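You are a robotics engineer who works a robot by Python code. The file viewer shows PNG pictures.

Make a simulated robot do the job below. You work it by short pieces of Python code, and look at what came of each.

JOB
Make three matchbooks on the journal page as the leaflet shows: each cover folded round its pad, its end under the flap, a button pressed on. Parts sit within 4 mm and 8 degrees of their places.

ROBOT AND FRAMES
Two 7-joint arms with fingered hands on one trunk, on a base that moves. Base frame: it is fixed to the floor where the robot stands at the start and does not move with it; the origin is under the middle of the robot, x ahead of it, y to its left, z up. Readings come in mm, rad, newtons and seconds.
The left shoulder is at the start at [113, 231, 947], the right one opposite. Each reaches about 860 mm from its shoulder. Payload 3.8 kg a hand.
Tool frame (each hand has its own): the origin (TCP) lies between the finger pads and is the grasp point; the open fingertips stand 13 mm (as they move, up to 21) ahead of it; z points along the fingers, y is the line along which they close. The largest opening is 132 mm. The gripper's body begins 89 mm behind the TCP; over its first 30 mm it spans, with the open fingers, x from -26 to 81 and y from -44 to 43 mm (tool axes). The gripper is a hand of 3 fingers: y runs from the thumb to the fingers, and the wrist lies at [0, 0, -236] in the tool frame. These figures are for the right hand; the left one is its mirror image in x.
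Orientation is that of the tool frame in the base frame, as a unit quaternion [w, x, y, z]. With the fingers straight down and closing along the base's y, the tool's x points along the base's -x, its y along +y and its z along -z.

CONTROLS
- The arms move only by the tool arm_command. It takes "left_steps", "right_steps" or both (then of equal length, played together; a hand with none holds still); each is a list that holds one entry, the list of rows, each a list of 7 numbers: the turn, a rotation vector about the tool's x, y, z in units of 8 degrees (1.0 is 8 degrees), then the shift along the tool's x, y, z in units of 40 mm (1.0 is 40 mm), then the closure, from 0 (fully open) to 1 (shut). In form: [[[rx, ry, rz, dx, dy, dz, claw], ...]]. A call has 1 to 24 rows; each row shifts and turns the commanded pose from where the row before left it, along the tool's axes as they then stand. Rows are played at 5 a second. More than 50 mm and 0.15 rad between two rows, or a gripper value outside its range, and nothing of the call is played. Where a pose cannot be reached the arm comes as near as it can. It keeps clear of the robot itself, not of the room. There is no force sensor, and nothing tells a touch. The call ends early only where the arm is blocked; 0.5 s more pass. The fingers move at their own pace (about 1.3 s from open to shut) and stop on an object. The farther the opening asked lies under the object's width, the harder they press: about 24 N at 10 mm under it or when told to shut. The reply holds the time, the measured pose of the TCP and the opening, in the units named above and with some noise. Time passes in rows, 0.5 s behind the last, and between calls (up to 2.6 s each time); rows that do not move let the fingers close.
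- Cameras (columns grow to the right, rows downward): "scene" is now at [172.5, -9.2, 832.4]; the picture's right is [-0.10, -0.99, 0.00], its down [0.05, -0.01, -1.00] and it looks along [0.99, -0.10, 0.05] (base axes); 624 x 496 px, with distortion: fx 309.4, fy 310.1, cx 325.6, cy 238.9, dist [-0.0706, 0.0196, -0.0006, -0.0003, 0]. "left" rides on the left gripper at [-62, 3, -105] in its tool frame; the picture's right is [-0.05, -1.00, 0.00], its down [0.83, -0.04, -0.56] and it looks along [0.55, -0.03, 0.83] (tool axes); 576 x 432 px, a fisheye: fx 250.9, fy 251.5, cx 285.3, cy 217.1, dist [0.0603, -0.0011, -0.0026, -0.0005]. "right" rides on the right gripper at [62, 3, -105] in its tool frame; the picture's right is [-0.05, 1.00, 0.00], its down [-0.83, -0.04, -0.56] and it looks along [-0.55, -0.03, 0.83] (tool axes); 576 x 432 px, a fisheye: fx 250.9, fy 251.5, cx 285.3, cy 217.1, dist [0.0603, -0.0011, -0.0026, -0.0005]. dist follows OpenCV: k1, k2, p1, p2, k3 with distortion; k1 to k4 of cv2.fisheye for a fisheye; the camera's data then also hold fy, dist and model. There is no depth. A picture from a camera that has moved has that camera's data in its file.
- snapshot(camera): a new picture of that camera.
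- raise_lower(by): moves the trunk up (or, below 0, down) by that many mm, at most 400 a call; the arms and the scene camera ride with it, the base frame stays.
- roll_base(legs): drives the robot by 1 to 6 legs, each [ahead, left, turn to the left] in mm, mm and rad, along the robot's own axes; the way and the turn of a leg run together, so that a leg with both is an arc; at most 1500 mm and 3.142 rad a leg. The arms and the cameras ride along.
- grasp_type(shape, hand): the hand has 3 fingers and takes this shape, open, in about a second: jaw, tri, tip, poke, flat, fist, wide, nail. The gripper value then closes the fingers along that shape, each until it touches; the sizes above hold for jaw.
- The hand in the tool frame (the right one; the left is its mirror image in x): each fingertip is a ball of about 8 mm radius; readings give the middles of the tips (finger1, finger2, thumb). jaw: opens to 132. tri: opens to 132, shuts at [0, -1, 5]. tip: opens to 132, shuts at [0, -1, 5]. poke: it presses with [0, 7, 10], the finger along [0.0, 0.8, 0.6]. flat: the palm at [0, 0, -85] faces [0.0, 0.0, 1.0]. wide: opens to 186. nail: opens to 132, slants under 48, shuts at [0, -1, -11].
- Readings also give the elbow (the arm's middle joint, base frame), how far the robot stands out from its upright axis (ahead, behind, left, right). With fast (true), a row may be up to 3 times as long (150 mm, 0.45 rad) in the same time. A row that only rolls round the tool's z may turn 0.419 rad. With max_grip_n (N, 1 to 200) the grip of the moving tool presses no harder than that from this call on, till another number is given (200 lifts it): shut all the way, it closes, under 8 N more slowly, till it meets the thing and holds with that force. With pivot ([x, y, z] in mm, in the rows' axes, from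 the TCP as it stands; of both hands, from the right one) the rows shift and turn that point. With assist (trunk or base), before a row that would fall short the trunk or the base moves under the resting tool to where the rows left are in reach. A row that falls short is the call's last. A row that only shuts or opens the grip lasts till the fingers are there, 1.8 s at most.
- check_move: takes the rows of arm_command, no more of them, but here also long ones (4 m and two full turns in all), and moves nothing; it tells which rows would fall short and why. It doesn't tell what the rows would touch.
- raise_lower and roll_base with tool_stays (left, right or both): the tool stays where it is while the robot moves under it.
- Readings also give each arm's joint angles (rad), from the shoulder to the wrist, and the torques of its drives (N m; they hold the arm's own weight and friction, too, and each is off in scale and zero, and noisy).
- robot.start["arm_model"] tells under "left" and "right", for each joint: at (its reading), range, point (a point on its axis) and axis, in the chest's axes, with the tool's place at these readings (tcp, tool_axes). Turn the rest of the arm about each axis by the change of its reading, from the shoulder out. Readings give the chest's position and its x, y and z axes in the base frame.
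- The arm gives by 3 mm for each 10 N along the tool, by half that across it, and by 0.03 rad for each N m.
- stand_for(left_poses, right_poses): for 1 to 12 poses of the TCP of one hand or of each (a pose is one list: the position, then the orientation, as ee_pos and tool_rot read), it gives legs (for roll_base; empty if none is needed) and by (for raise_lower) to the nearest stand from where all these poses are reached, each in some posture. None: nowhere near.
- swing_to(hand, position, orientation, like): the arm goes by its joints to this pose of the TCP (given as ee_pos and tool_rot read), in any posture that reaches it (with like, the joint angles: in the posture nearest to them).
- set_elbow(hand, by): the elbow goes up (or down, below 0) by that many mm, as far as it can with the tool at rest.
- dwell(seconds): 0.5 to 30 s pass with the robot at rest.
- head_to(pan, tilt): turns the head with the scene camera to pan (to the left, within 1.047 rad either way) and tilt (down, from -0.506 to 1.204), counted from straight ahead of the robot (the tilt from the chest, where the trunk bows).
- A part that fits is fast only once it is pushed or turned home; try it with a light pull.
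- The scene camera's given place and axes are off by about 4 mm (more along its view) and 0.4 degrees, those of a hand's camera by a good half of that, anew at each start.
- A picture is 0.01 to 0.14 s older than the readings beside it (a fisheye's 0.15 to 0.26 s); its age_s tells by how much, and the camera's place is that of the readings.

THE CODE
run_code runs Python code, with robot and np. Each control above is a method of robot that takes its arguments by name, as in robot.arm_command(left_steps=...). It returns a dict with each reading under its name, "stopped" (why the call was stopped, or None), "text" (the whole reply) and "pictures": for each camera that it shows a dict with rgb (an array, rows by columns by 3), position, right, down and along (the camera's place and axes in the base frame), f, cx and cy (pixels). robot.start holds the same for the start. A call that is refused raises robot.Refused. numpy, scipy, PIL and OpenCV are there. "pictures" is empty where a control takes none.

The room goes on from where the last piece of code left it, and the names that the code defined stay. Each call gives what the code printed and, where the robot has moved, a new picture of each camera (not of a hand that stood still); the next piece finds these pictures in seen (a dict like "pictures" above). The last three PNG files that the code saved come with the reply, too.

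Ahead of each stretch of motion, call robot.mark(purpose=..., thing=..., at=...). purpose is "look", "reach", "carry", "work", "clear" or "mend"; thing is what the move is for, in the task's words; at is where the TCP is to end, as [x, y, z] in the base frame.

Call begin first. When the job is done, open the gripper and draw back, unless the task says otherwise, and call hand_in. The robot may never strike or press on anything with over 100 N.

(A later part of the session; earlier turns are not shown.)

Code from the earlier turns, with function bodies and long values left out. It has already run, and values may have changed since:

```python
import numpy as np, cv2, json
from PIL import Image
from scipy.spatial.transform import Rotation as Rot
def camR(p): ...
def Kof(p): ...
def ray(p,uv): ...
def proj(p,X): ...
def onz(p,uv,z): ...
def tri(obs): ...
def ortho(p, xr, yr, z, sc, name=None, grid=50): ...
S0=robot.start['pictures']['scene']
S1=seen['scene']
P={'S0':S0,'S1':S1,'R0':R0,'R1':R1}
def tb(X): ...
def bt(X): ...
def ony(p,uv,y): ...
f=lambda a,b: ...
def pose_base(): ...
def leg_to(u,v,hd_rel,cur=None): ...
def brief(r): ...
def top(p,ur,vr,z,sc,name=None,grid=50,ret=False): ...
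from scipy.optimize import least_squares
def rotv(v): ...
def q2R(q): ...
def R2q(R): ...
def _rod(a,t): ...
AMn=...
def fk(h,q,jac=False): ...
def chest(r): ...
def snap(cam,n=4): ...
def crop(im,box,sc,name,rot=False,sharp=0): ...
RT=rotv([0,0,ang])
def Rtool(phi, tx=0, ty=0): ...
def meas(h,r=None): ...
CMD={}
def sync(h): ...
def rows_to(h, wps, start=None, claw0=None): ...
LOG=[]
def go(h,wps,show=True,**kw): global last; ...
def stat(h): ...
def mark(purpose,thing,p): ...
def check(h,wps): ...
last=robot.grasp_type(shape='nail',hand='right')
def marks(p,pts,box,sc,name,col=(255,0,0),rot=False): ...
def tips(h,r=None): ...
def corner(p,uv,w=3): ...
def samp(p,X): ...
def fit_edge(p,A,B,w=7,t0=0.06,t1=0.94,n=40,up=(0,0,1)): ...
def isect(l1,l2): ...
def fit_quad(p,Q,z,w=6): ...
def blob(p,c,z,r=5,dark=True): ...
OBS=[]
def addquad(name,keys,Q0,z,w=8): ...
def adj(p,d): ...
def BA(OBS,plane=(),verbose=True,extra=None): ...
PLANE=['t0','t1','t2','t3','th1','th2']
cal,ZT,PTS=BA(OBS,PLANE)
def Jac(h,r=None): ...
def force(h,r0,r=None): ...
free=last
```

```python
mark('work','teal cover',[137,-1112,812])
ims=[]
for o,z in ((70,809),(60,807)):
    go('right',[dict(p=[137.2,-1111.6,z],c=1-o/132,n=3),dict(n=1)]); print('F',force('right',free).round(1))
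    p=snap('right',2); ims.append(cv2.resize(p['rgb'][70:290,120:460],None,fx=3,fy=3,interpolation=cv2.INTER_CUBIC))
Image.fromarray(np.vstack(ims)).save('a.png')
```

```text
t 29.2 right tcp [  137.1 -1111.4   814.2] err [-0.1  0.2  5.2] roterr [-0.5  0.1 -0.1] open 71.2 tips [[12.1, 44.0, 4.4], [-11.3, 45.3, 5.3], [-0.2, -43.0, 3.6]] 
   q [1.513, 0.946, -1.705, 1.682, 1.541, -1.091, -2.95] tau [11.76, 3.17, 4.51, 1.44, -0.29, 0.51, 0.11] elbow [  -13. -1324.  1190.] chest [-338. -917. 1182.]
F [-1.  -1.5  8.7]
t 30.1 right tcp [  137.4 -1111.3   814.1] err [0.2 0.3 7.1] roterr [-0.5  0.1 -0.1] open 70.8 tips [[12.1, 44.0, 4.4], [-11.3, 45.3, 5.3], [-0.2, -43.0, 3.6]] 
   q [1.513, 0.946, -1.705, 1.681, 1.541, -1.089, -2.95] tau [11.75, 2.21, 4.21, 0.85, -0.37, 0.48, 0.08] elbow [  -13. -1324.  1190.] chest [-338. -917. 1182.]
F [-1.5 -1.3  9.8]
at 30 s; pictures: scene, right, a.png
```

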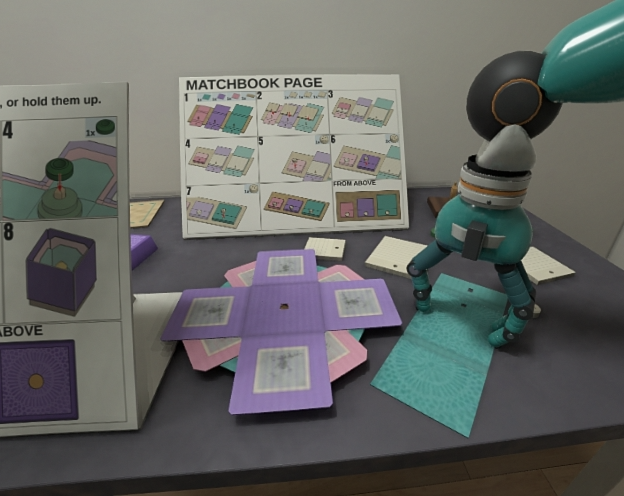

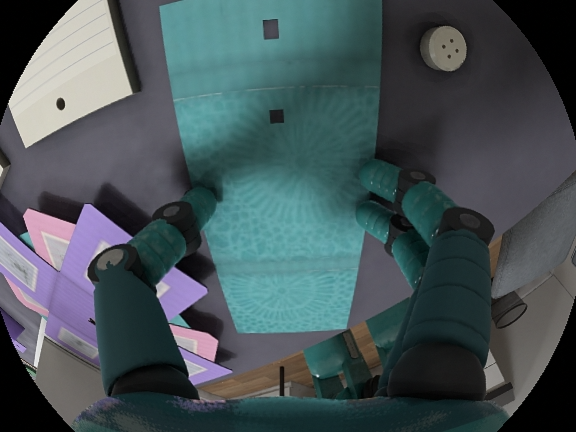

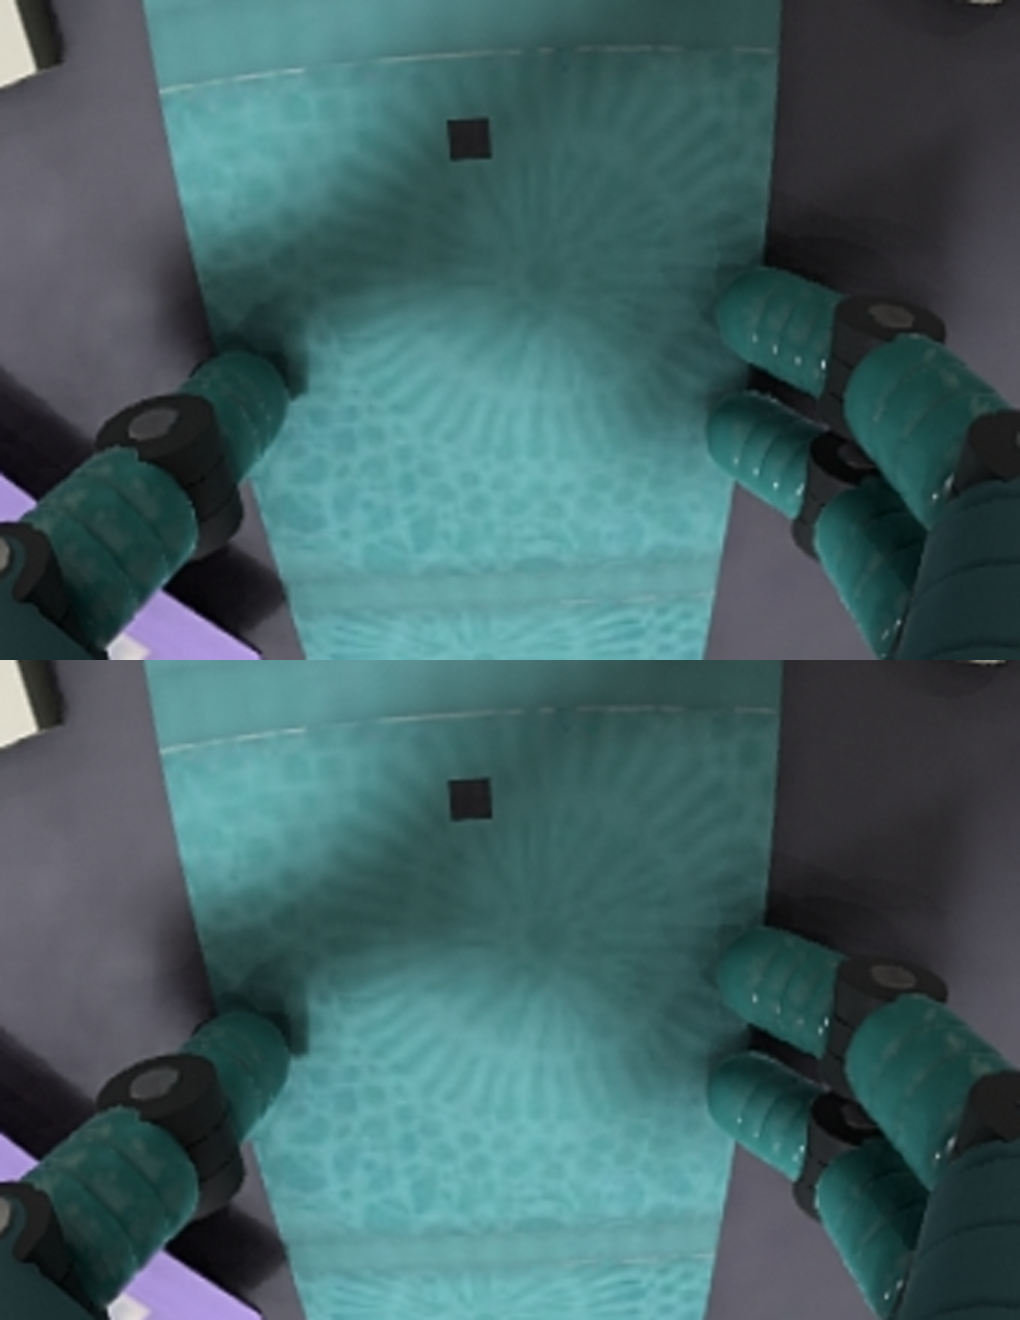

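```python
mark('carry','teal cover',[137,-1112,832])
go('right',[dict(p=[137.2,-1111.6,815],n=2),dict(p=[137.2,-1111.6,832],n=3)])
P['R7']=snap('right',2); P['S7']=snap('scene',3)
crop(P['S7']['rgb'],(350,230,570,450),5,'a.png')
```

```text
t 31.5 right tcp [  136.2 -1112.9   834.9] err [-1.  -1.3  2.9] roterr [-0.3 -0.  -0.3] open 70.8 tips [[12.1, 44.0, 4.4], [-11.3, 45.3, 5.3], [-0.2, -43.0, 3.6]] 
   q [1.541, 0.976, -1.686, 1.716, 1.562, -1.121, -2.95] tau [15.37, 4.34, 6.82, 1.1, -0.12, -0.1, 0.04] elbow [  -20. -1328.  1202.] chest [-338. -918. 1182.]
at 31 s; pictures: scene, right, a.png
```

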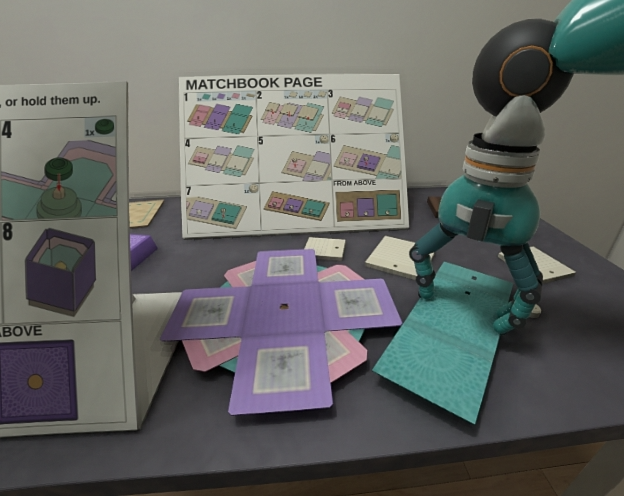

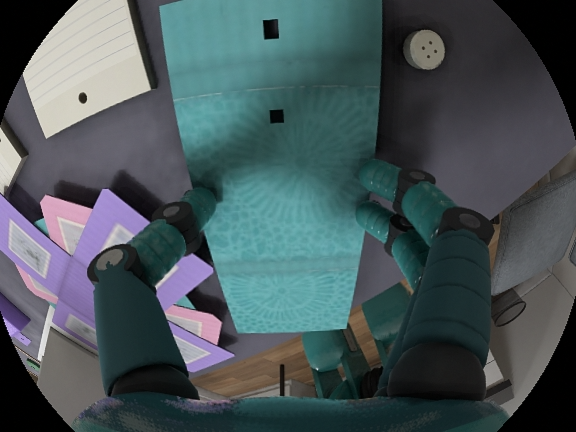

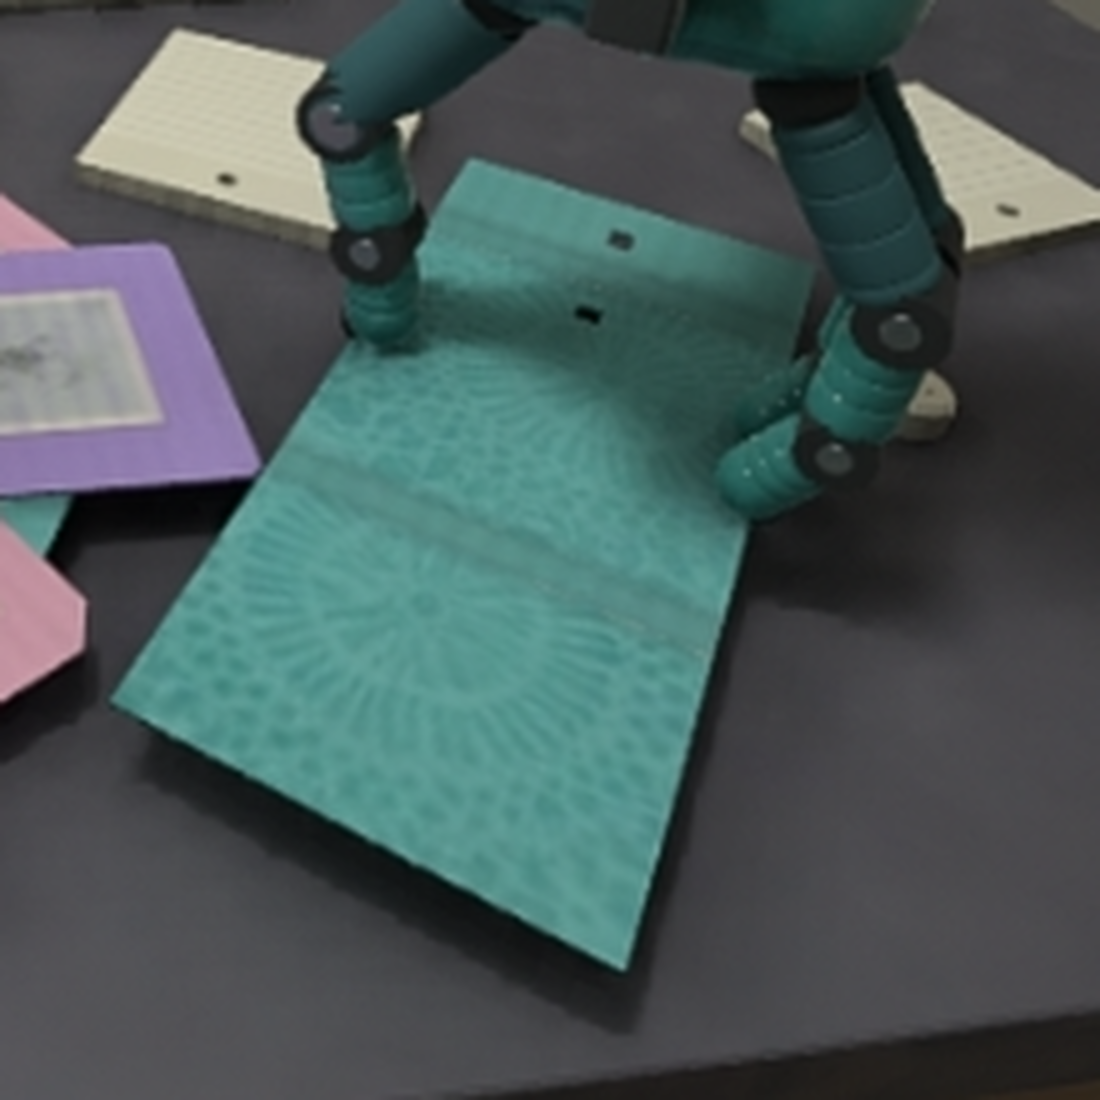

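```python
CAL=cal
def A_(p,c='R'): return adj(p,CAL[c])
def toolview(p,pose,xr,yr,z,sc,name=None,grid=10,ret=False):
    # picture on the tool plane z; up = +x tool, right = +y tool
    P0,R0_=pose
    xs=np.arange(xr[1],xr[0],-1/sc); ys=np.arange(yr[0],yr[1],1/sc)
    X=np.stack(list(np.meshgrid(xs,ys,indexing='ij'))+[np.full((len(xs),len(ys)),float(z))],-1)
    uv=proj(p,bt(P0+X@R0_.T)).astype(np.float32)
    im=cv2.remap(p['rgb'],uv[...,0],uv[...,1],cv2.INTER_CUBIC).copy()
    if grid:
        for x in np.arange(np.ceil(xr[0]/grid)*grid,xr[1],grid):
            v=int(round((xr[1]-x)*sc)); cv2.putText(im,str(int(x)),(2,v+4),0,0.4,(255,255,0),1)
            for y in np.arange(np.ceil(yr[0]/grid)*grid,yr[1],grid):
                cv2.drawMarker(im,(int(round((y-yr[0])*sc)),v),(255,40,0),0,4,1)
        for y in np.arange(np.ceil(yr[0]/grid)*grid,yr[1],grid):
            cv2.putText(im,str(int(y)),(int(round((y-yr[0])*sc))-10,12),0,0.4,(255,255,0),1)
    if name: Image.fromarray(im).save(name)
    if ret: return im
# camera pose in the tool frame (mean over snapshots)
def cam_in_tool(h,n=8):
    ts=[];rs=[]
    for i in range(n):
        r=robot.snapshot(camera=h); p=r['pictures'][h]; 
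        rr=r if h+'_ee_pos' in r else last
        Rt=q2R(rr[h+'_tool_rot']); ts.append(Rt.T@(p['position']-rr[h+'_ee_pos'])); rs.append(Rt.T@camR(p))
    return np.mean(ts,0),np.std(ts,0),np.mean(rs,0),list(r.keys())
ct,sd,cR,keys=cam_in_tool('right'); print(ct,sd,cR,keys)
ctL,sd,cRL,keys=cam_in_tool('left'); print(ctL,sd,cRL)
MOUNT={'right':(ct,cR),'left':(ctL,cRL)}
def campose(p,h='right'):
    ct,cR=MOUNT[h]; R=camR(p)@cR.T; u,_,vt=np.linalg.svd(R); R=u@vt
    return tb(p['position']-R@ct),RT.T@R
toolview(A_(P['R7']),campose(P['R7']),(-145,105),(-70,70),13,5,'a.png')
crop(P['S2']['rgb'],(20,200,240,330),6,'b.png')
crop(P['R3']['rgb'],(100,130,300,290),7,'c.png',True)
```

```text
[  60.928    2.494 -104.314] [0. 0. 0.] [[-0.048 -0.831 -0.554]
 [ 0.999 -0.04  -0.027]
 [-0.    -0.555  0.832]] ['stopped', 'text', 'taken', 'pictures']
[ -63.187    0.683 -104.415] [0. 0. 0.] [[-0.053  0.831  0.553]
 [-0.999 -0.045 -0.029]
 [ 0.001 -0.554  0.833]]
at 31 s; pictures: a.png, b.png, c.png
```

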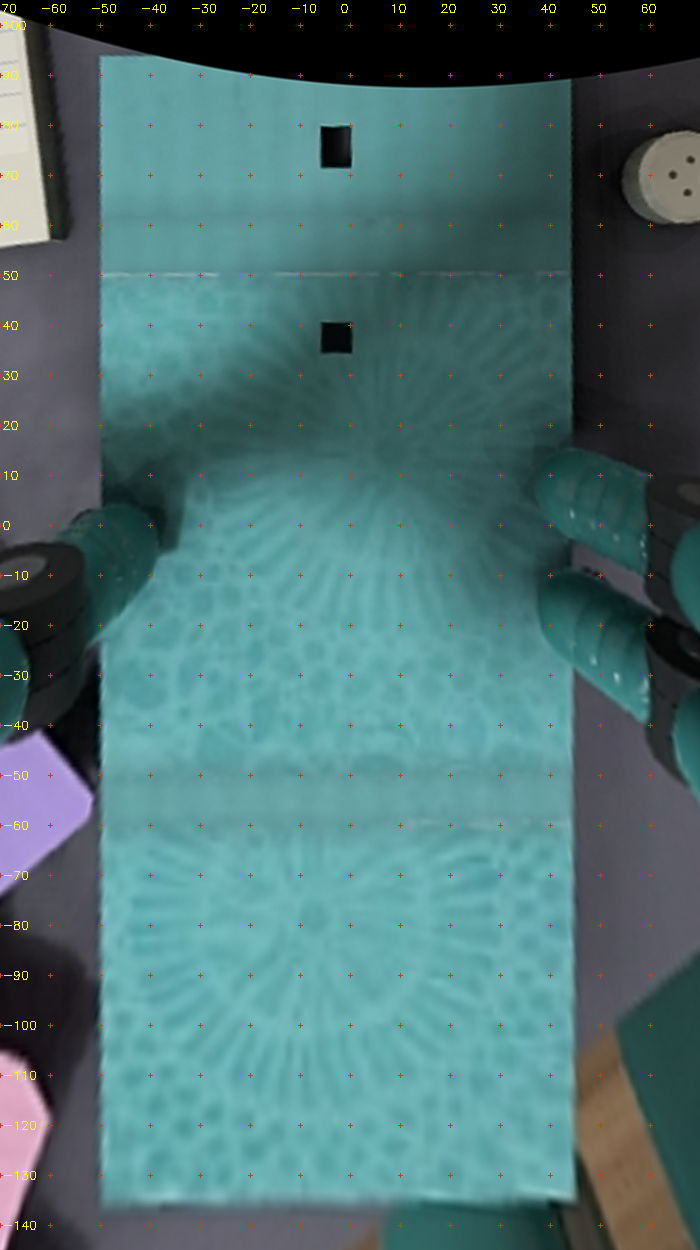

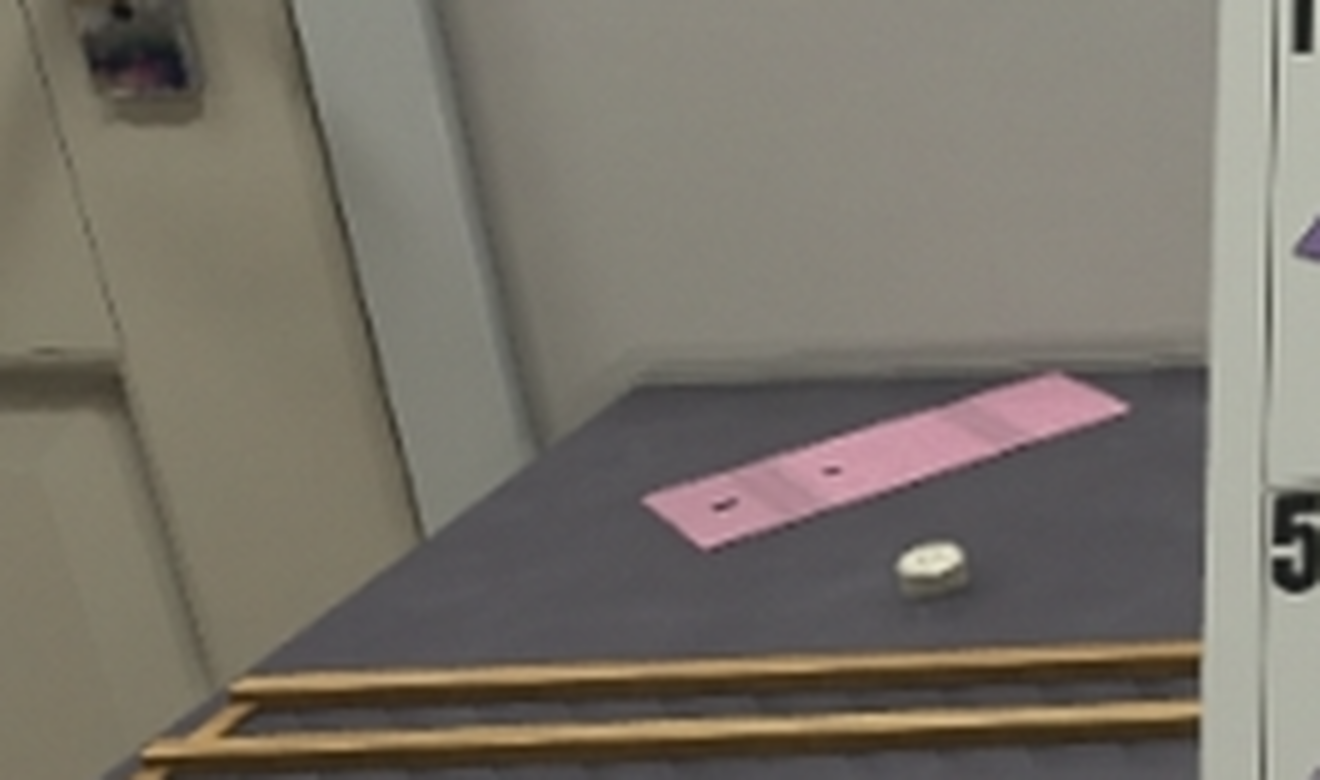

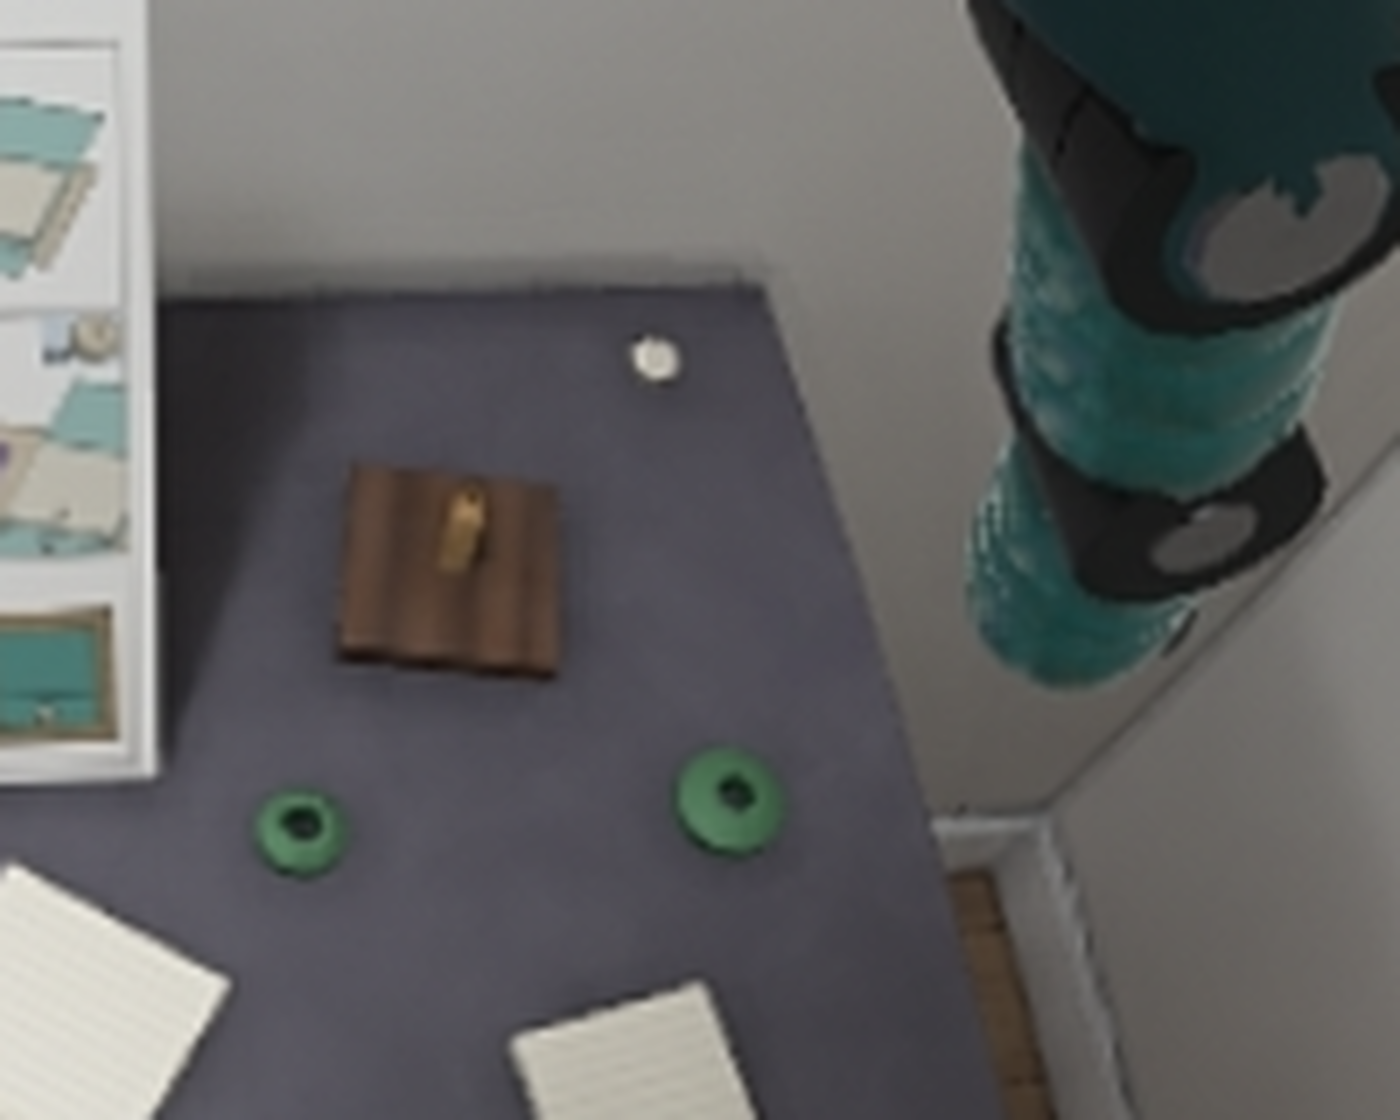

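```python
f=lambda a,b:(300-a/7-.5,290-b/7-.5)
R3c=A_(P['R3'])
print('skirting floor',tb(onz(R3c,[f(990,873),f(955,873)],0)))
# room corner: vertical line seen in R3 and S0,S1
def hdir(p,uv): d=ray(p,uv); return d[:2]/np.linalg.norm(d[:2])
S0c=adj(S0,CAL['S']); S1c=adj(S1,CAL['S'])
for a,b in [((1300,550),(530,200)),((1100,750),(533.5,350))]:
    d1=hdir(R3c,f(*a)); d2=hdir(S0c,b); t=np.linalg.solve(np.stack([d1,-d2],1),(S0c['position']-R3c['position'])[:2]); print('corner',tb(R3c['position'][:2]+t[0]*d1))
print('table back',tb(onz(R3c,[f(765,287),f(300,297)],801)))
R2c=A_(P['R2'])
Q,q=fit_quad(R2c,[(561,-305),(598,-615),(456,-631),(418,-322)],803,6); print(Q,q,[np.linalg.norm(Q[i]-Q[i-1]) for i in range(4)])
ts=[]
for r in LOG:
    if 'right' in r['pictures']:
        p=r['pictures']['right']; Rt=q2R(r['right_tool_rot']); ts.append(np.r_[Rt.T@(p['position']-r['right_ee_pos']),Rot.from_matrix(cR.T@Rt.T@camR(p)).as_rotvec()*1000])
print(len(ts),np.mean(ts,0),np.std(ts,0))
top(A_(P['R3']),(380,680),(-700,0),801,2,'a.png',50)
crop(P['S3']['rgb'],(115,170,200,280),10,'b.png')
```

```text
skirting floor [[  595.471 -1928.27      0.   ]
 [  599.646 -1892.932     0.   ]]
corner [  587.194 -1897.686]
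corner [  578.562 -1878.236]
table back [[  610.423 -1437.438   801.   ]
 [  613.245 -1217.353   801.   ]]
[[ 556.756 -305.717  803.   ]
 [ 592.858 -612.562  803.   ]
 [ 454.253 -628.41   803.   ]
 [ 418.114 -322.076  803.   ]] [np.float64(0.57), np.float64(0.62), np.float64(0.48), np.float64(0.55)] [np.float64(139.60357171847988), np.float64(308.960741535402), np.float64(139.50745740581903), np.float64(308.459024285421)]
numpy/_core/fromnumeric.py:3860: RuntimeWarning: Mean of empty slice.
  return _methods._mean(a, axis=axis, dtype=dtype,
numpy/_core/_methods.py:144: RuntimeWarning: invalid value encountered in scalar divide
  ret = ret.dtype.type(ret / rcount)
numpy/_core/_methods.py:222: RuntimeWarning: Degrees of freedom <= 0 for slice
  ret = _var(a, axis=axis, dtype=dtype, out=out, ddof=ddof,
numpy/_core/_methods.py:180: RuntimeWarning: invalid value encountered in divide
  arrmean = um.true_divide(arrmean, div, out=arrmean,
numpy/_core/_methods.py:214: RuntimeWarning: invalid value encountered in scalar divide
  ret = ret.dtype.type(ret / rcount)
0 nan nan
at 31 s; pictures: a.png, b.png
```

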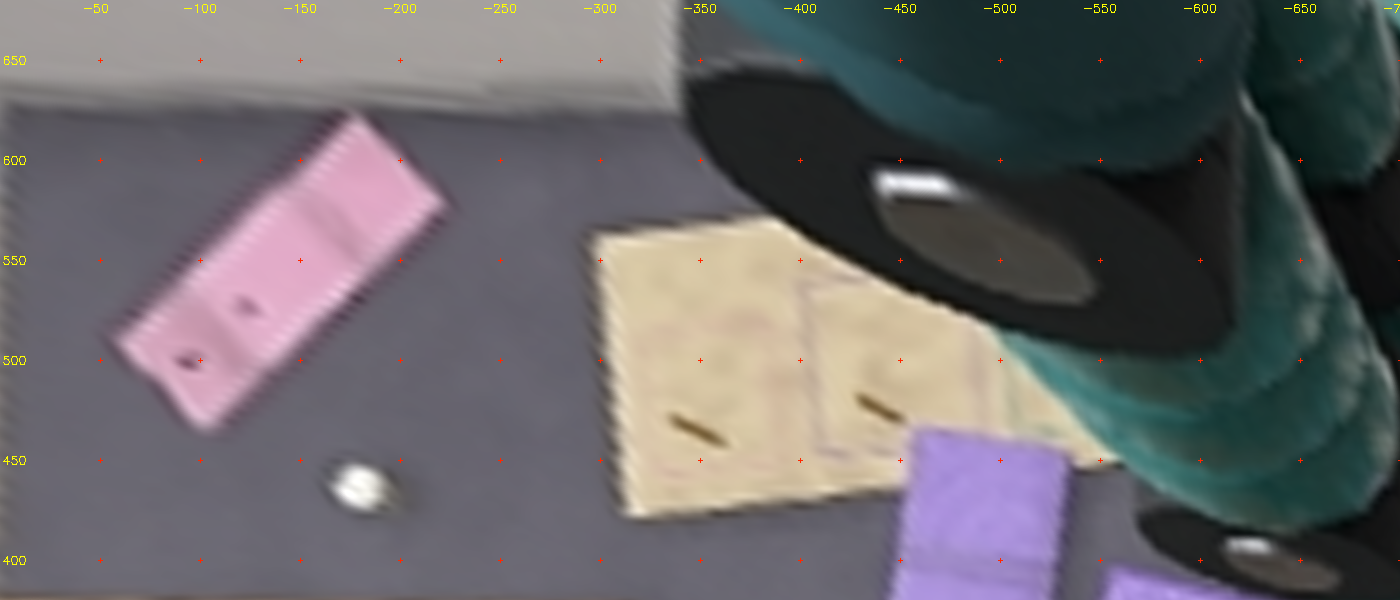

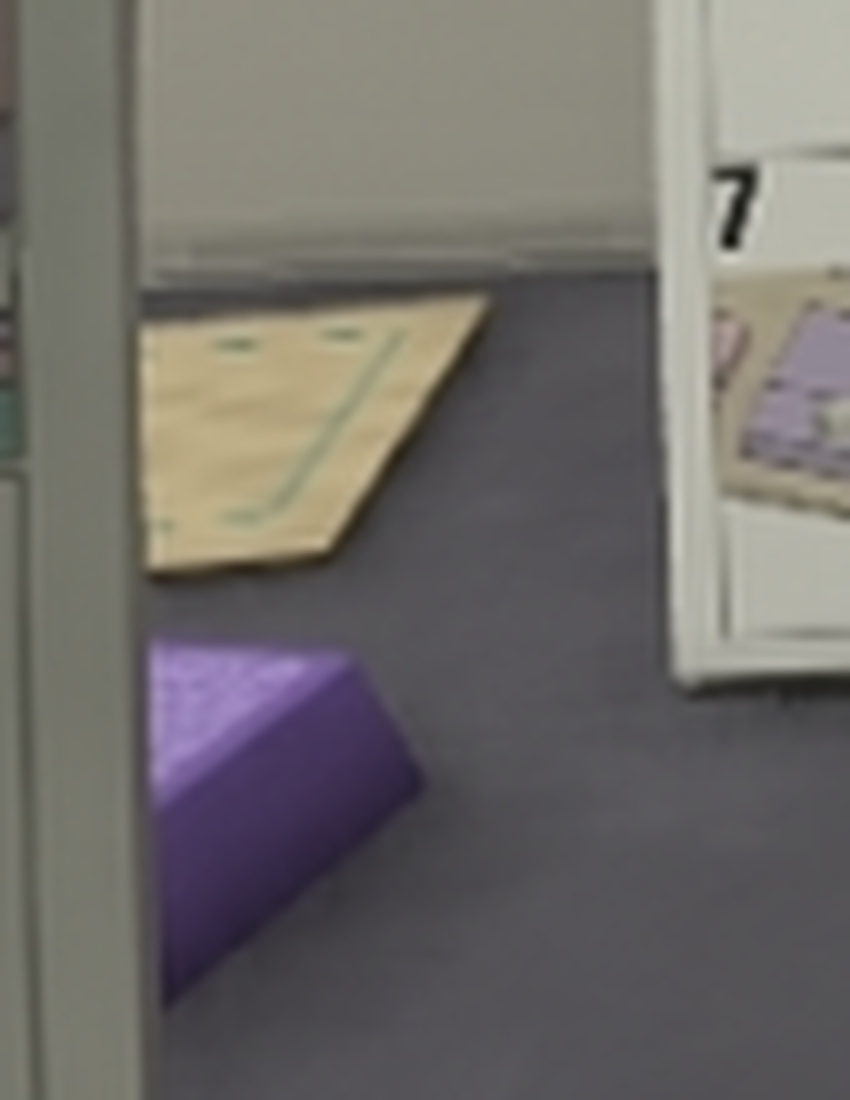

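```python
def ik(h,p,R,q0,ch=None,it=60):
    c,Rc=ch or chest(last); pt=Rc.T@(bt(p)-c); Rt=Rc.T@RT@R; q=np.array(q0,float); rg=AMn[h]['rg']
    for i in range(it):
        pp,RR,pts,ax=fk(h,q,True); e=np.r_[(pt-pp)/300,Rot.from_matrix(Rt@RR.T).as_rotvec()]
        if np.abs(e).max()<5e-4: break
        J=np.vstack([np.cross(ax,pp-pts).T/300,ax.T]); w=np.ones(7)
        for k in range(3):
            dq=w*((J*w).T@np.linalg.solve((J*w)@(J*w).T+1e-4*np.eye(6),e))
            bad=((q+dq*0.5<rg[:,0]+0.01)&(dq<0))|((q+dq*0.5>rg[:,1]-0.01)&(dq>0))
            if not bad.any(): break
            w[bad]=0
        q=np.clip(q+dq*min(1,0.3/np.abs(dq).max()),rg[:,0],rg[:,1])
    pp,RR,pts,ax=fk(h,q,True)
    return q,np.linalg.norm(pt-pp),tb(c+pts@Rc.T)
def sim(h,wps,q=None,ch=None):
    q=last[h+'_joint angles'] if q is None else q; p,R=CMD[h]
    for w in wps:
        p=w.get('p',p);R=w.get('R',R); q,e,pts=ik(h,p,R,q,ch)
        print(np.round(p,0),'q',q.round(2),'e',round(e,1),'elbow',pts[3].round(0),'wrist',pts[5].round(0))
    return q
def about(pt_tool,W,R): return np.array(W,float)-R@np.array(pt_tool,float)
ZT=801.0
wps=[]
for a,hh,sv in ((8,17,-20),(16,10,-38),(24,4,-40),(32,2,-40),(40,2,-40),(48,2,-40),(56,2,-40),(64,2,-40),(72,2,-40)):
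    R=Rtool(229.5,ty=a); wps.append(dict(p=about([-49,0,13],[100,-1080+sv,ZT+hh],R),R=R))
sim('right',wps); print(check('right',wps))
print(tb(P['S7']['position']))
```

```text
[  136. -1130.   838.] q [ 1.58  1.01 -1.74  1.82  1.39 -1.12 -2.8 ] e 0.0 elbow [  -26. -1335.  1213.] wrist [  111. -1109.  1072.]
[  133. -1146.   837.] q [ 1.59  1.01 -1.8   1.92  1.21 -1.16 -2.64] e 0.1 elbow [  -27. -1336.  1217.] wrist [   84. -1104.  1064.]
[  130. -1146.   837.] q [ 1.61  0.97 -1.84  1.99  1.04 -1.25 -2.46] e 0.1 elbow [  -19. -1323.  1215.] wrist [   57. -1083.  1053.]
[  126. -1143.   840.] q [ 1.61  0.9  -1.88  2.05  0.91 -1.38 -2.31] e 0.1 elbow [   -9. -1305.  1209.] wrist [   31. -1061.  1041.]
[  122. -1139.   844.] q [ 1.61  0.82 -1.92  2.08  0.81 -1.52 -2.18] e 0.1 elbow [    2. -1283.  1200.] wrist [    7. -1040.  1026.]
[  118. -1135.   848.] q [ 1.6   0.72 -1.96  2.09  0.74 -1.67 -2.08] e 0.0 elbow [   12. -1258.  1187.] wrist [  -16. -1021.  1006.]
[  113. -1131.   851.] q [ 1.58  0.62 -2.01  2.07  0.69 -1.82 -1.99] e 0.0 elbow [   19. -1231.  1170.] wrist [  -36. -1004.   983.]
[  107. -1126.   853.] q [ 1.56  0.52 -2.05  2.03  0.66 -1.97 -1.92] e 0.0 elbow [   22. -1204.  1150.] wrist [ -54. -988.  956.]
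[  102. -1122.   854.] q [ 1.68  0.31 -2.26  1.96  0.83 -1.95 -1.69] e 0.0 elbow [   26. -1131.  1164.] wrist [ -69. -976.  927.]
every row is in reach
right fingertips at the last pose, as now bent (base frame): [[1131.0, -754.0, 865.0], [1124.0, -752.0, 842.0], [1169.0, -675.0, 853.0]]
[-121.167 -926.714 1067.   ]
at 31 s; pictures: scene
```

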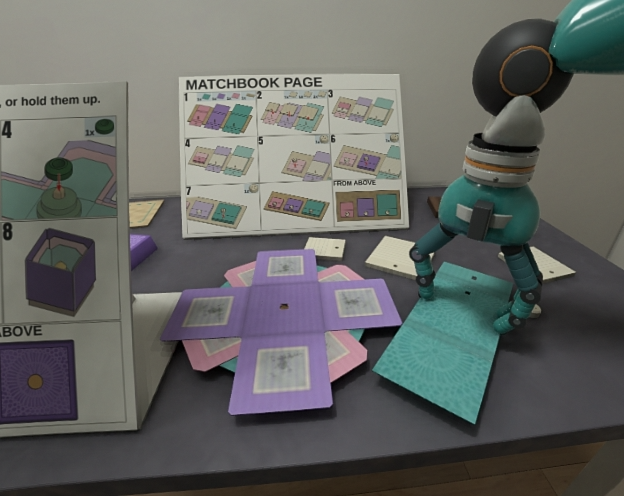

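```python
mark('work','teal cover',wps[7]['p'])
go('right',wps[:5])
P['R8']=snap('right',2); P['S8']=snap('scene',2)
```

```text
t 32.9 right tcp [  120.9 -1139.8   846.4] err [-1.3 -0.9  1.9] roterr [ 0.1 -0.1 -0.2] open 70.8 tips [[12.1, 44.0, 4.4], [-11.8, 43.8, 5.3], [-0.2, -43.0, 3.6]] 
   q [1.616, 0.824, -1.918, 2.093, 0.813, -1.531, -2.175] tau [13.18, 2.93, 5.14, 1.92, -0.45, -0.52, 0.04] elbow [    3. -1285.  1201.] chest [-337. -918. 1182.]
at 33 s; pictures: scene, right
```

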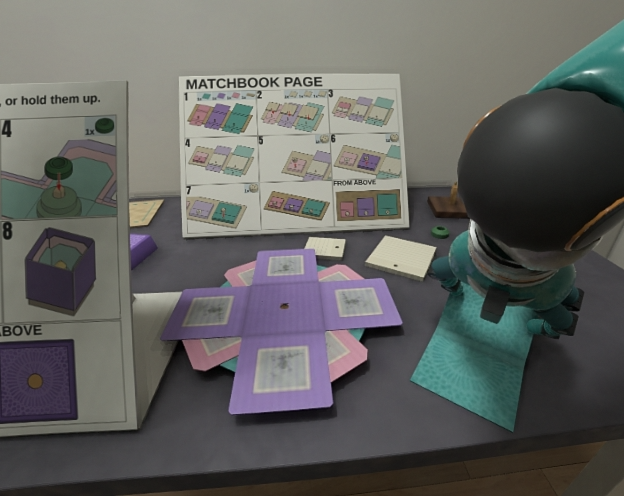

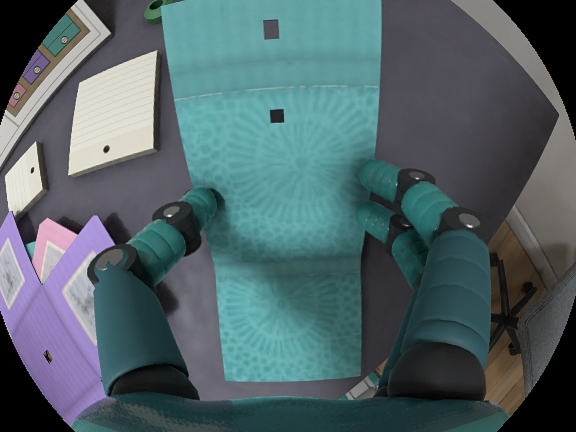

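```python
R=Rtool(229.5,ty=68); w68=dict(p=about([-49,0,13],[100,-1120,ZT+2],R),R=R)
go('right',wps[5:8]+[w68])
P['R9']=snap('right',2)
mark('carry','teal cover',[120,-1160,900])
go('right',[dict(p=[120,-1160,900],R=Rtool(215,ty=35))])
P['R10']=snap('right',2); P['S10']=snap('scene',2)
Image.fromarray(P['R9']['rgb']).save('a.png')
```

```text
t 34.2 right tcp [  103.2 -1124.9   853.2] err [-1.6 -0.8 -0.1] roterr [-0.1 -0.1  0. ] open 70.8 tips [[12.1, 44.0, 4.4], [-11.8, 43.8, 5.3], [-0.2, -43.0, 3.6]] 
   q [1.606, 0.433, -2.145, 2.004, 0.724, -1.988, -1.817] tau [13.07, 3.22, 4.36, 2.35, -0.33, -0.73, 0.06] elbow [   28. -1173.  1156.] chest [-337. -918. 1182.]
t 35.7 right tcp [  118.4 -1160.1   901. ] err [-1.6 -0.1  1. ] roterr [-0.1  0.   0.1] open 70.8 tips [[12.1, 44.0, 4.4], [-11.8, 43.8, 5.3], [-0.2, -43.0, 3.6]] 
   q [1.772, 0.922, -1.881, 2.077, 1.14, -1.51, -2.147] tau [13.83, 3.13, 5.79, 1.07, -0.44, -0.42, 0.04] elbow [   -9. -1297.  1252.] chest [-336. -919. 1181.]
at 36 s; pictures: scene, right, a.png
```

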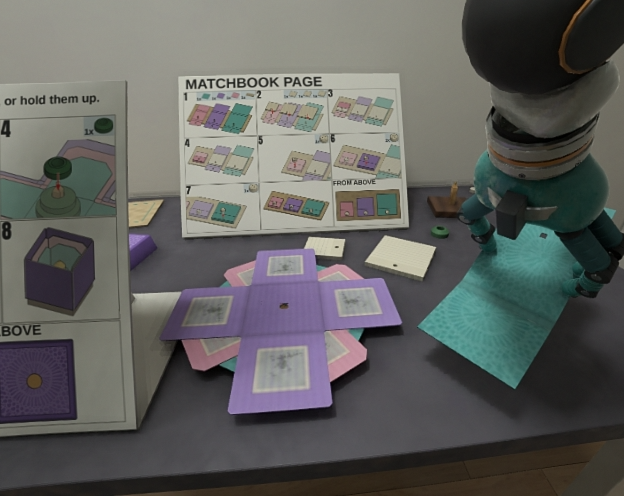

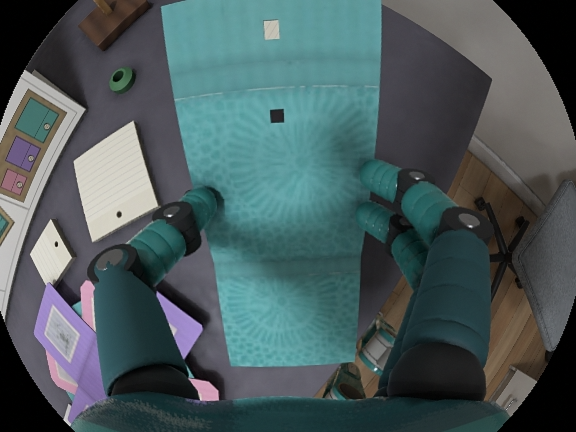

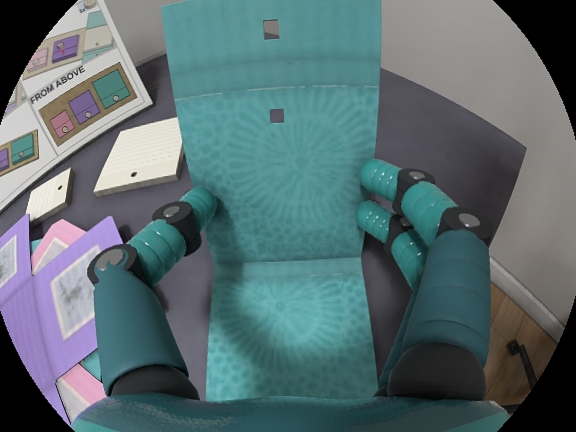

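```python
def tool_ray(p,uv,h='right'):
    pc=A_(p,h[0].upper()); P0,R0_=campose(p,h); return R0_.T@(tb(pc['position'])-P0), R0_.T@RT.T@ray(pc,uv)
def on_tool_y(p,uv,y,h='right'):
    o,d=tool_ray(p,uv,h); return o+d*(y-o[1])/d[1]
def end_from_width(p,uvl,uvr,wd,h='right'):
    o,d1=tool_ray(p,uvl,h); _,d2=tool_ray(p,uvr,h)
    a=d1/np.hypot(d1[0],d1[2]); b=d2/np.hypot(d2[0],d2[2]); t=wd/abs(b[1]-a[1]); return o+t*(a+b)/2
def end_from_len(p,uv,c,L,h='right'):
    o,d=tool_ray(p,uv,h); o2=o[[0,2]]-c; d2=d[[0,2]]/np.linalg.norm(d[[0,2]]); b=o2@d2; t=-b+np.sqrt(b*b-o2@o2+L*L); X=o2+t*d2
    return X+c,np.degrees(np.arctan2(-X[1],-X[0]))
for k,a,b in (('R7',(237,332.5),(346,328.5)),('R8',(224,380),(361,377)),('R10',(230,366),(355,363))):
    a=corner(P[k],a); b=corner(P[k],b)
    print(k,a,b,end_from_width(P[k],a,b,94).round(1),end_from_len(P[k],(a+b)/2,np.array([-49,13.]),86))
A=cv2.resize(P['R9']['rgb'][230:400,180:400],None,fx=4,fy=4,interpolation=cv2.INTER_CUBIC)
B=cv2.resize(P['R10']['rgb'][230:400,180:400],None,fx=4,fy=4,interpolation=cv2.INTER_CUBIC)
Image.fromarray(np.hstack([A,B])).save('a.png')
```

```text
R7 [237.501 332.437] [345.808 328.281] [-134.6   -2.2   12.6] (array([-134.99 ,   14.283]), np.float64(-0.8546428082024515))
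R8 [224.957 380.249] [362.758 379.323] [-114.8   -1.2  -40.3] (array([-119.522,  -36.22 ]), np.float64(34.91284462061518))
R10 [230.572 365.519] [352.283 361.86 ] [-130.1   -2.9  -20.9] (array([-128.53 ,  -19.727]), np.float64(22.367472912823605))
at 36 s; pictures: a.png
```

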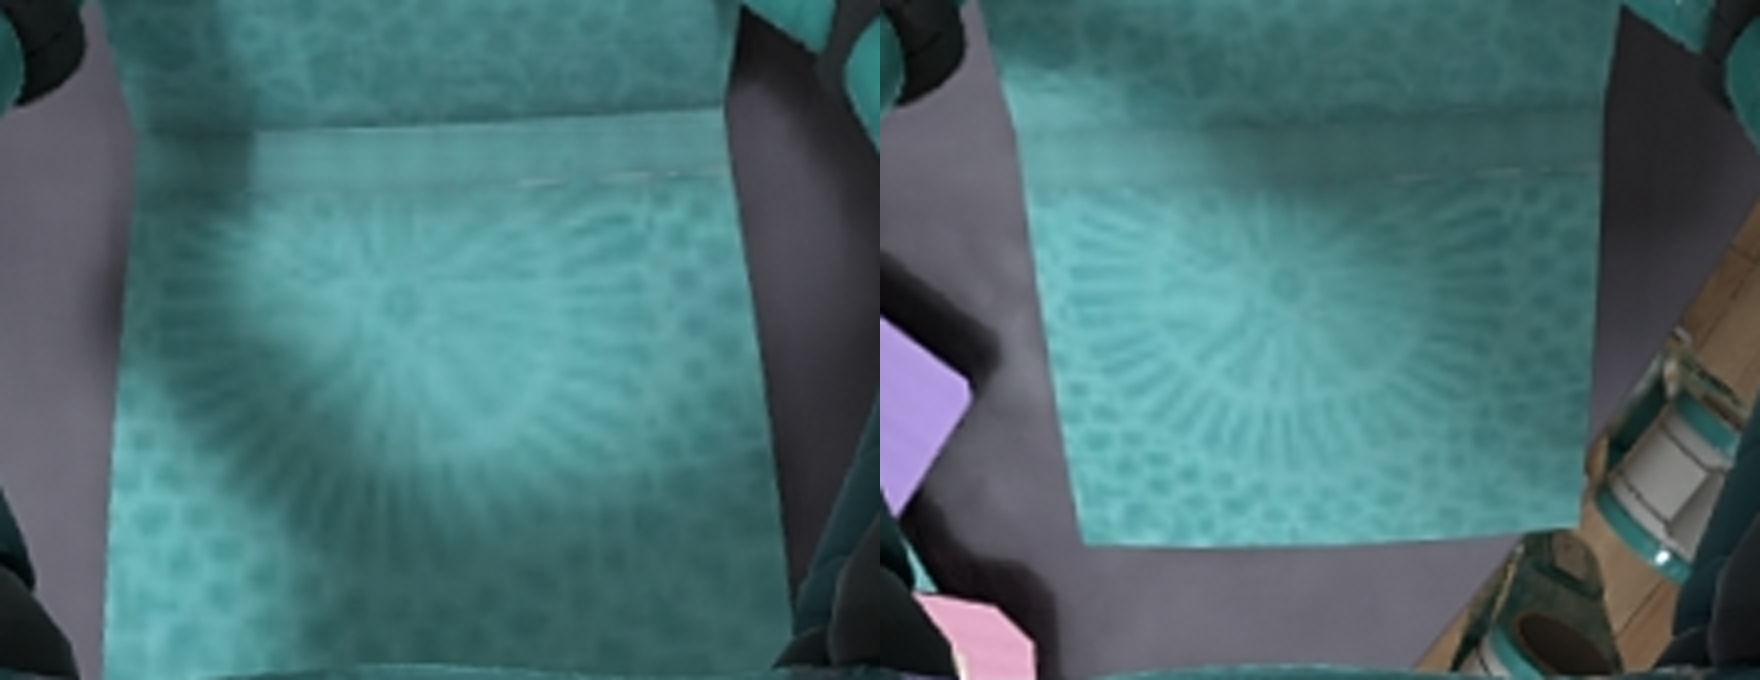

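```python
def pano(p,az0,el0,fov,n,name=None,ret=False):
    # pinhole view in table frame: az from +u toward +v, el up
    a,e=np.radians(az0),np.radians(el0); al=np.array([np.cos(a)*np.cos(e),np.sin(a)*np.cos(e),np.sin(e)]); rt=np.array([np.sin(a),-np.cos(a),0]); dn=np.cross(al,rt)
    f_=n/2/np.tan(np.radians(fov/2)); g=(np.arange(n)-n/2)/f_; X=tb(p['position'])+500*(al+g[None,:,None]*rt+g[:,None,None]*dn)
    uv=proj(p,bt(X)).astype(np.float32); im=cv2.remap(p['rgb'],uv[...,0],uv[...,1],cv2.INTER_CUBIC)
    im=(255*(im/255)**0.75).astype(np.uint8)
    if name: Image.fromarray(im).save(name)
    return im,(lambda x,y: proj(p,bt(tb(p['position'])+500*(al+(x-n/2)/f_*rt+(y-n/2)/f_*dn))))
i1,fR4=pano(A_(P['R4']),150,-48,70,700); i2,fR6=pano(A_(P['R6']),155,-25,60,700); i3,fL3=pano(A_(P['L3'],'L'),200,-55,60,700)
Image.fromarray(np.hstack([i1,i2,i3])).save('a.png')
for k in('R4','R6','L3'): print(tb(P[k]['position']))
```

```text
[    5.855 -1085.526   996.4  ]
[  181.252 -1154.938   942.2  ]
[ 199.404 -737.147 1391.8  ]
at 36 s; pictures: none, as the robot has not moved
```

View /workdir/runs/start0/a.png

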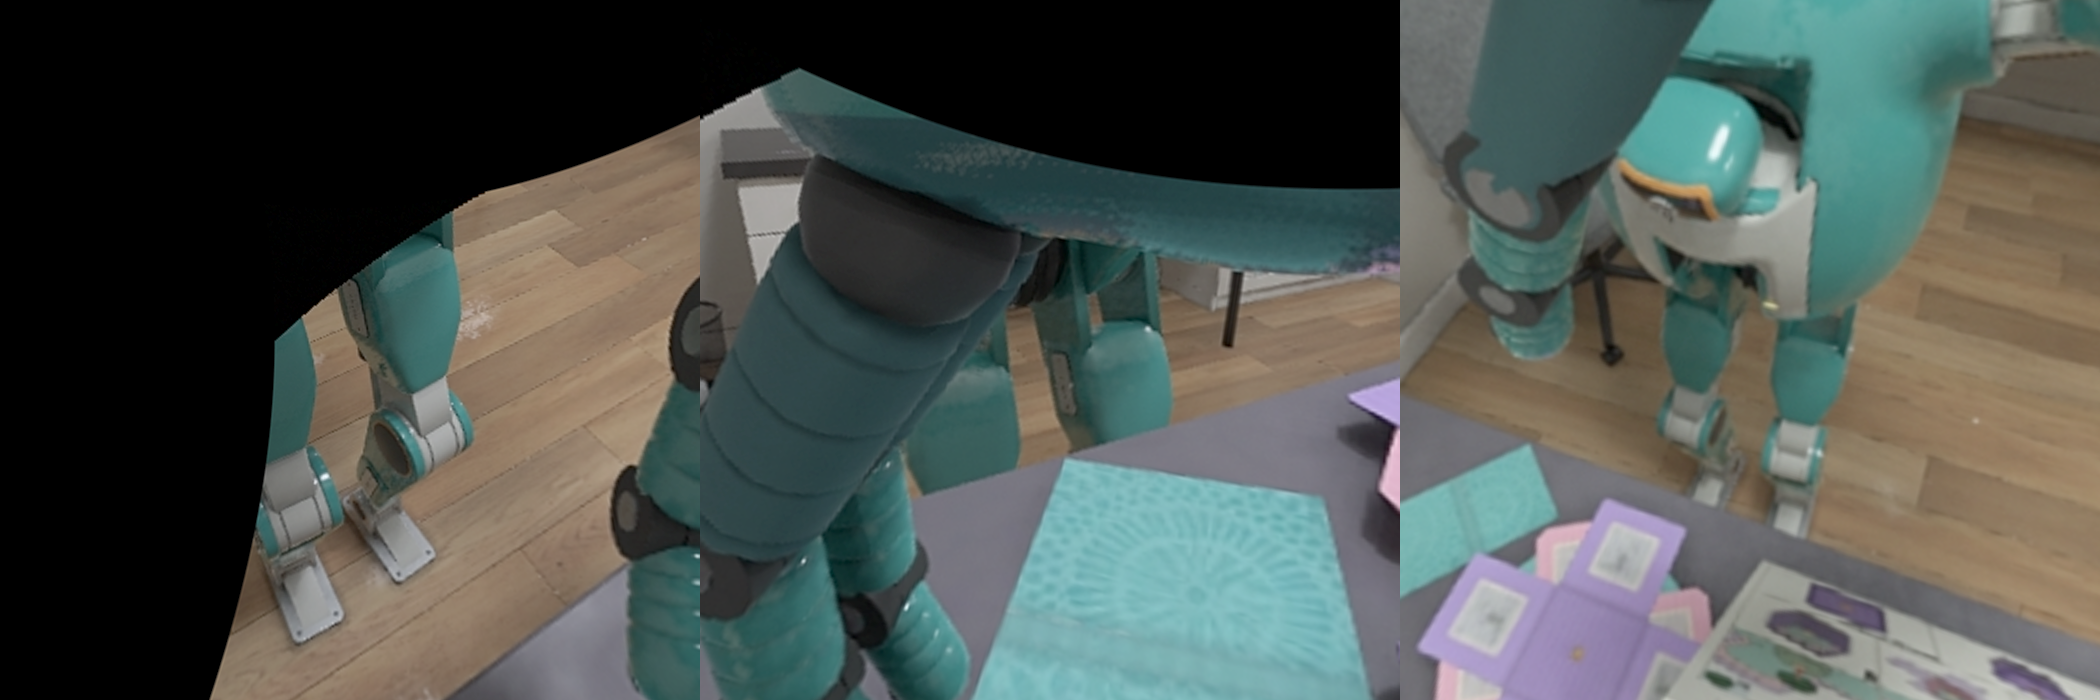

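```python
b=tb(last['robot x, y, heading'][:2]); b=np.r_[b,0]
R4c,R6c,L3c=A_(P['R4']),A_(P['R6']),A_(P['L3'],'L')
for n,o in [('thigh top',[(R4c,fR4(425,243)),(R6c,fR6(430,335)),(L3c,fL3(412,347))]),('knee',[(R4c,fR4(440,440)),(L3c,fL3(393,458))]),('thigh low',[(R4c,fR4(425,390)),(L3c,fL3(398,422))]),('toe',[(R4c,fR4(418,572)),(L3c,fL3(388,535))])]:
    X,e=tri(o); print(n,(tb(X)-b).round(0),e)
for q in [(370,308),(405,316),(300,258),(280,290),(262,210),(540,190),(500,280)]:
    d=RT.T@ray(L3c,fL3(*q)); o=tb(L3c['position'])-b
    print(q,[ (o+d*(y-o[1])/d[1]).round(0).tolist() for y in (-70,0,70,110)], (o+d*(0-o[0])/d[0]).round(0))
```

```text
thigh top [ 17.  94. 693.] [array([-5.5, -4.3]), array([-3.4,  2.6]), array([0.3, 1.9])]
knee [ 90. 102. 453.] [array([ 1.5, -0.7]), array([ 0.1, -1. ])]
thigh low [ 55.  96. 518.] [array([ 1. , -0.5]), array([ 0. , -0.6])]
toe [101. 106.  44.] [array([ 5.6, -1.7]), array([ 1.4, -3.7])]
(370, 308) [[-306.0, -70.0, 326.0], [-77.0, 0.0, 621.0], [152.0, 70.0, 917.0], [283.0, 110.0, 1086.0]] [  0.  24. 721.]
(405, 316) [[-704.0, -70.0, -178.0], [-365.0, 0.0, 257.0], [-26.0, 70.0, 692.0], [168.0, 110.0, 941.0]] [  0.  75. 725.]
(300, 258) [[19.0, -70.0, 808.0], [158.0, 0.0, 970.0], [297.0, 70.0, 1132.0], [376.0, 110.0, 1225.0]] [  0. -80. 786.]
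(280, 290) [[83.0, -70.0, 814.0], [204.0, 0.0, 974.0], [325.0, 70.0, 1135.0], [395.0, 110.0, 1226.0]] [   0. -118.  704.]
(262, 210) [[96.0, -70.0, 957.0], [214.0, 0.0, 1078.0], [331.0, 70.0, 1199.0], [399.0, 110.0, 1268.0]] [   0. -127.  857.]
(540, 190) [[9326.0, -70.0, 8316.0], [6889.0, 0.0, 6400.0], [4452.0, 70.0, 4484.0], [3060.0, 110.0, 3390.0]] [  0. 198. 984.]
(500, 280) [[45708.0, -70.0, 49144.0], [33202.0, 0.0, 35928.0], [20696.0, 70.0, 22713.0], [13549.0, 110.0, 15161.0]] [  0. 186. 843.]
at 36 s; pictures: none, as the robot has not moved
```

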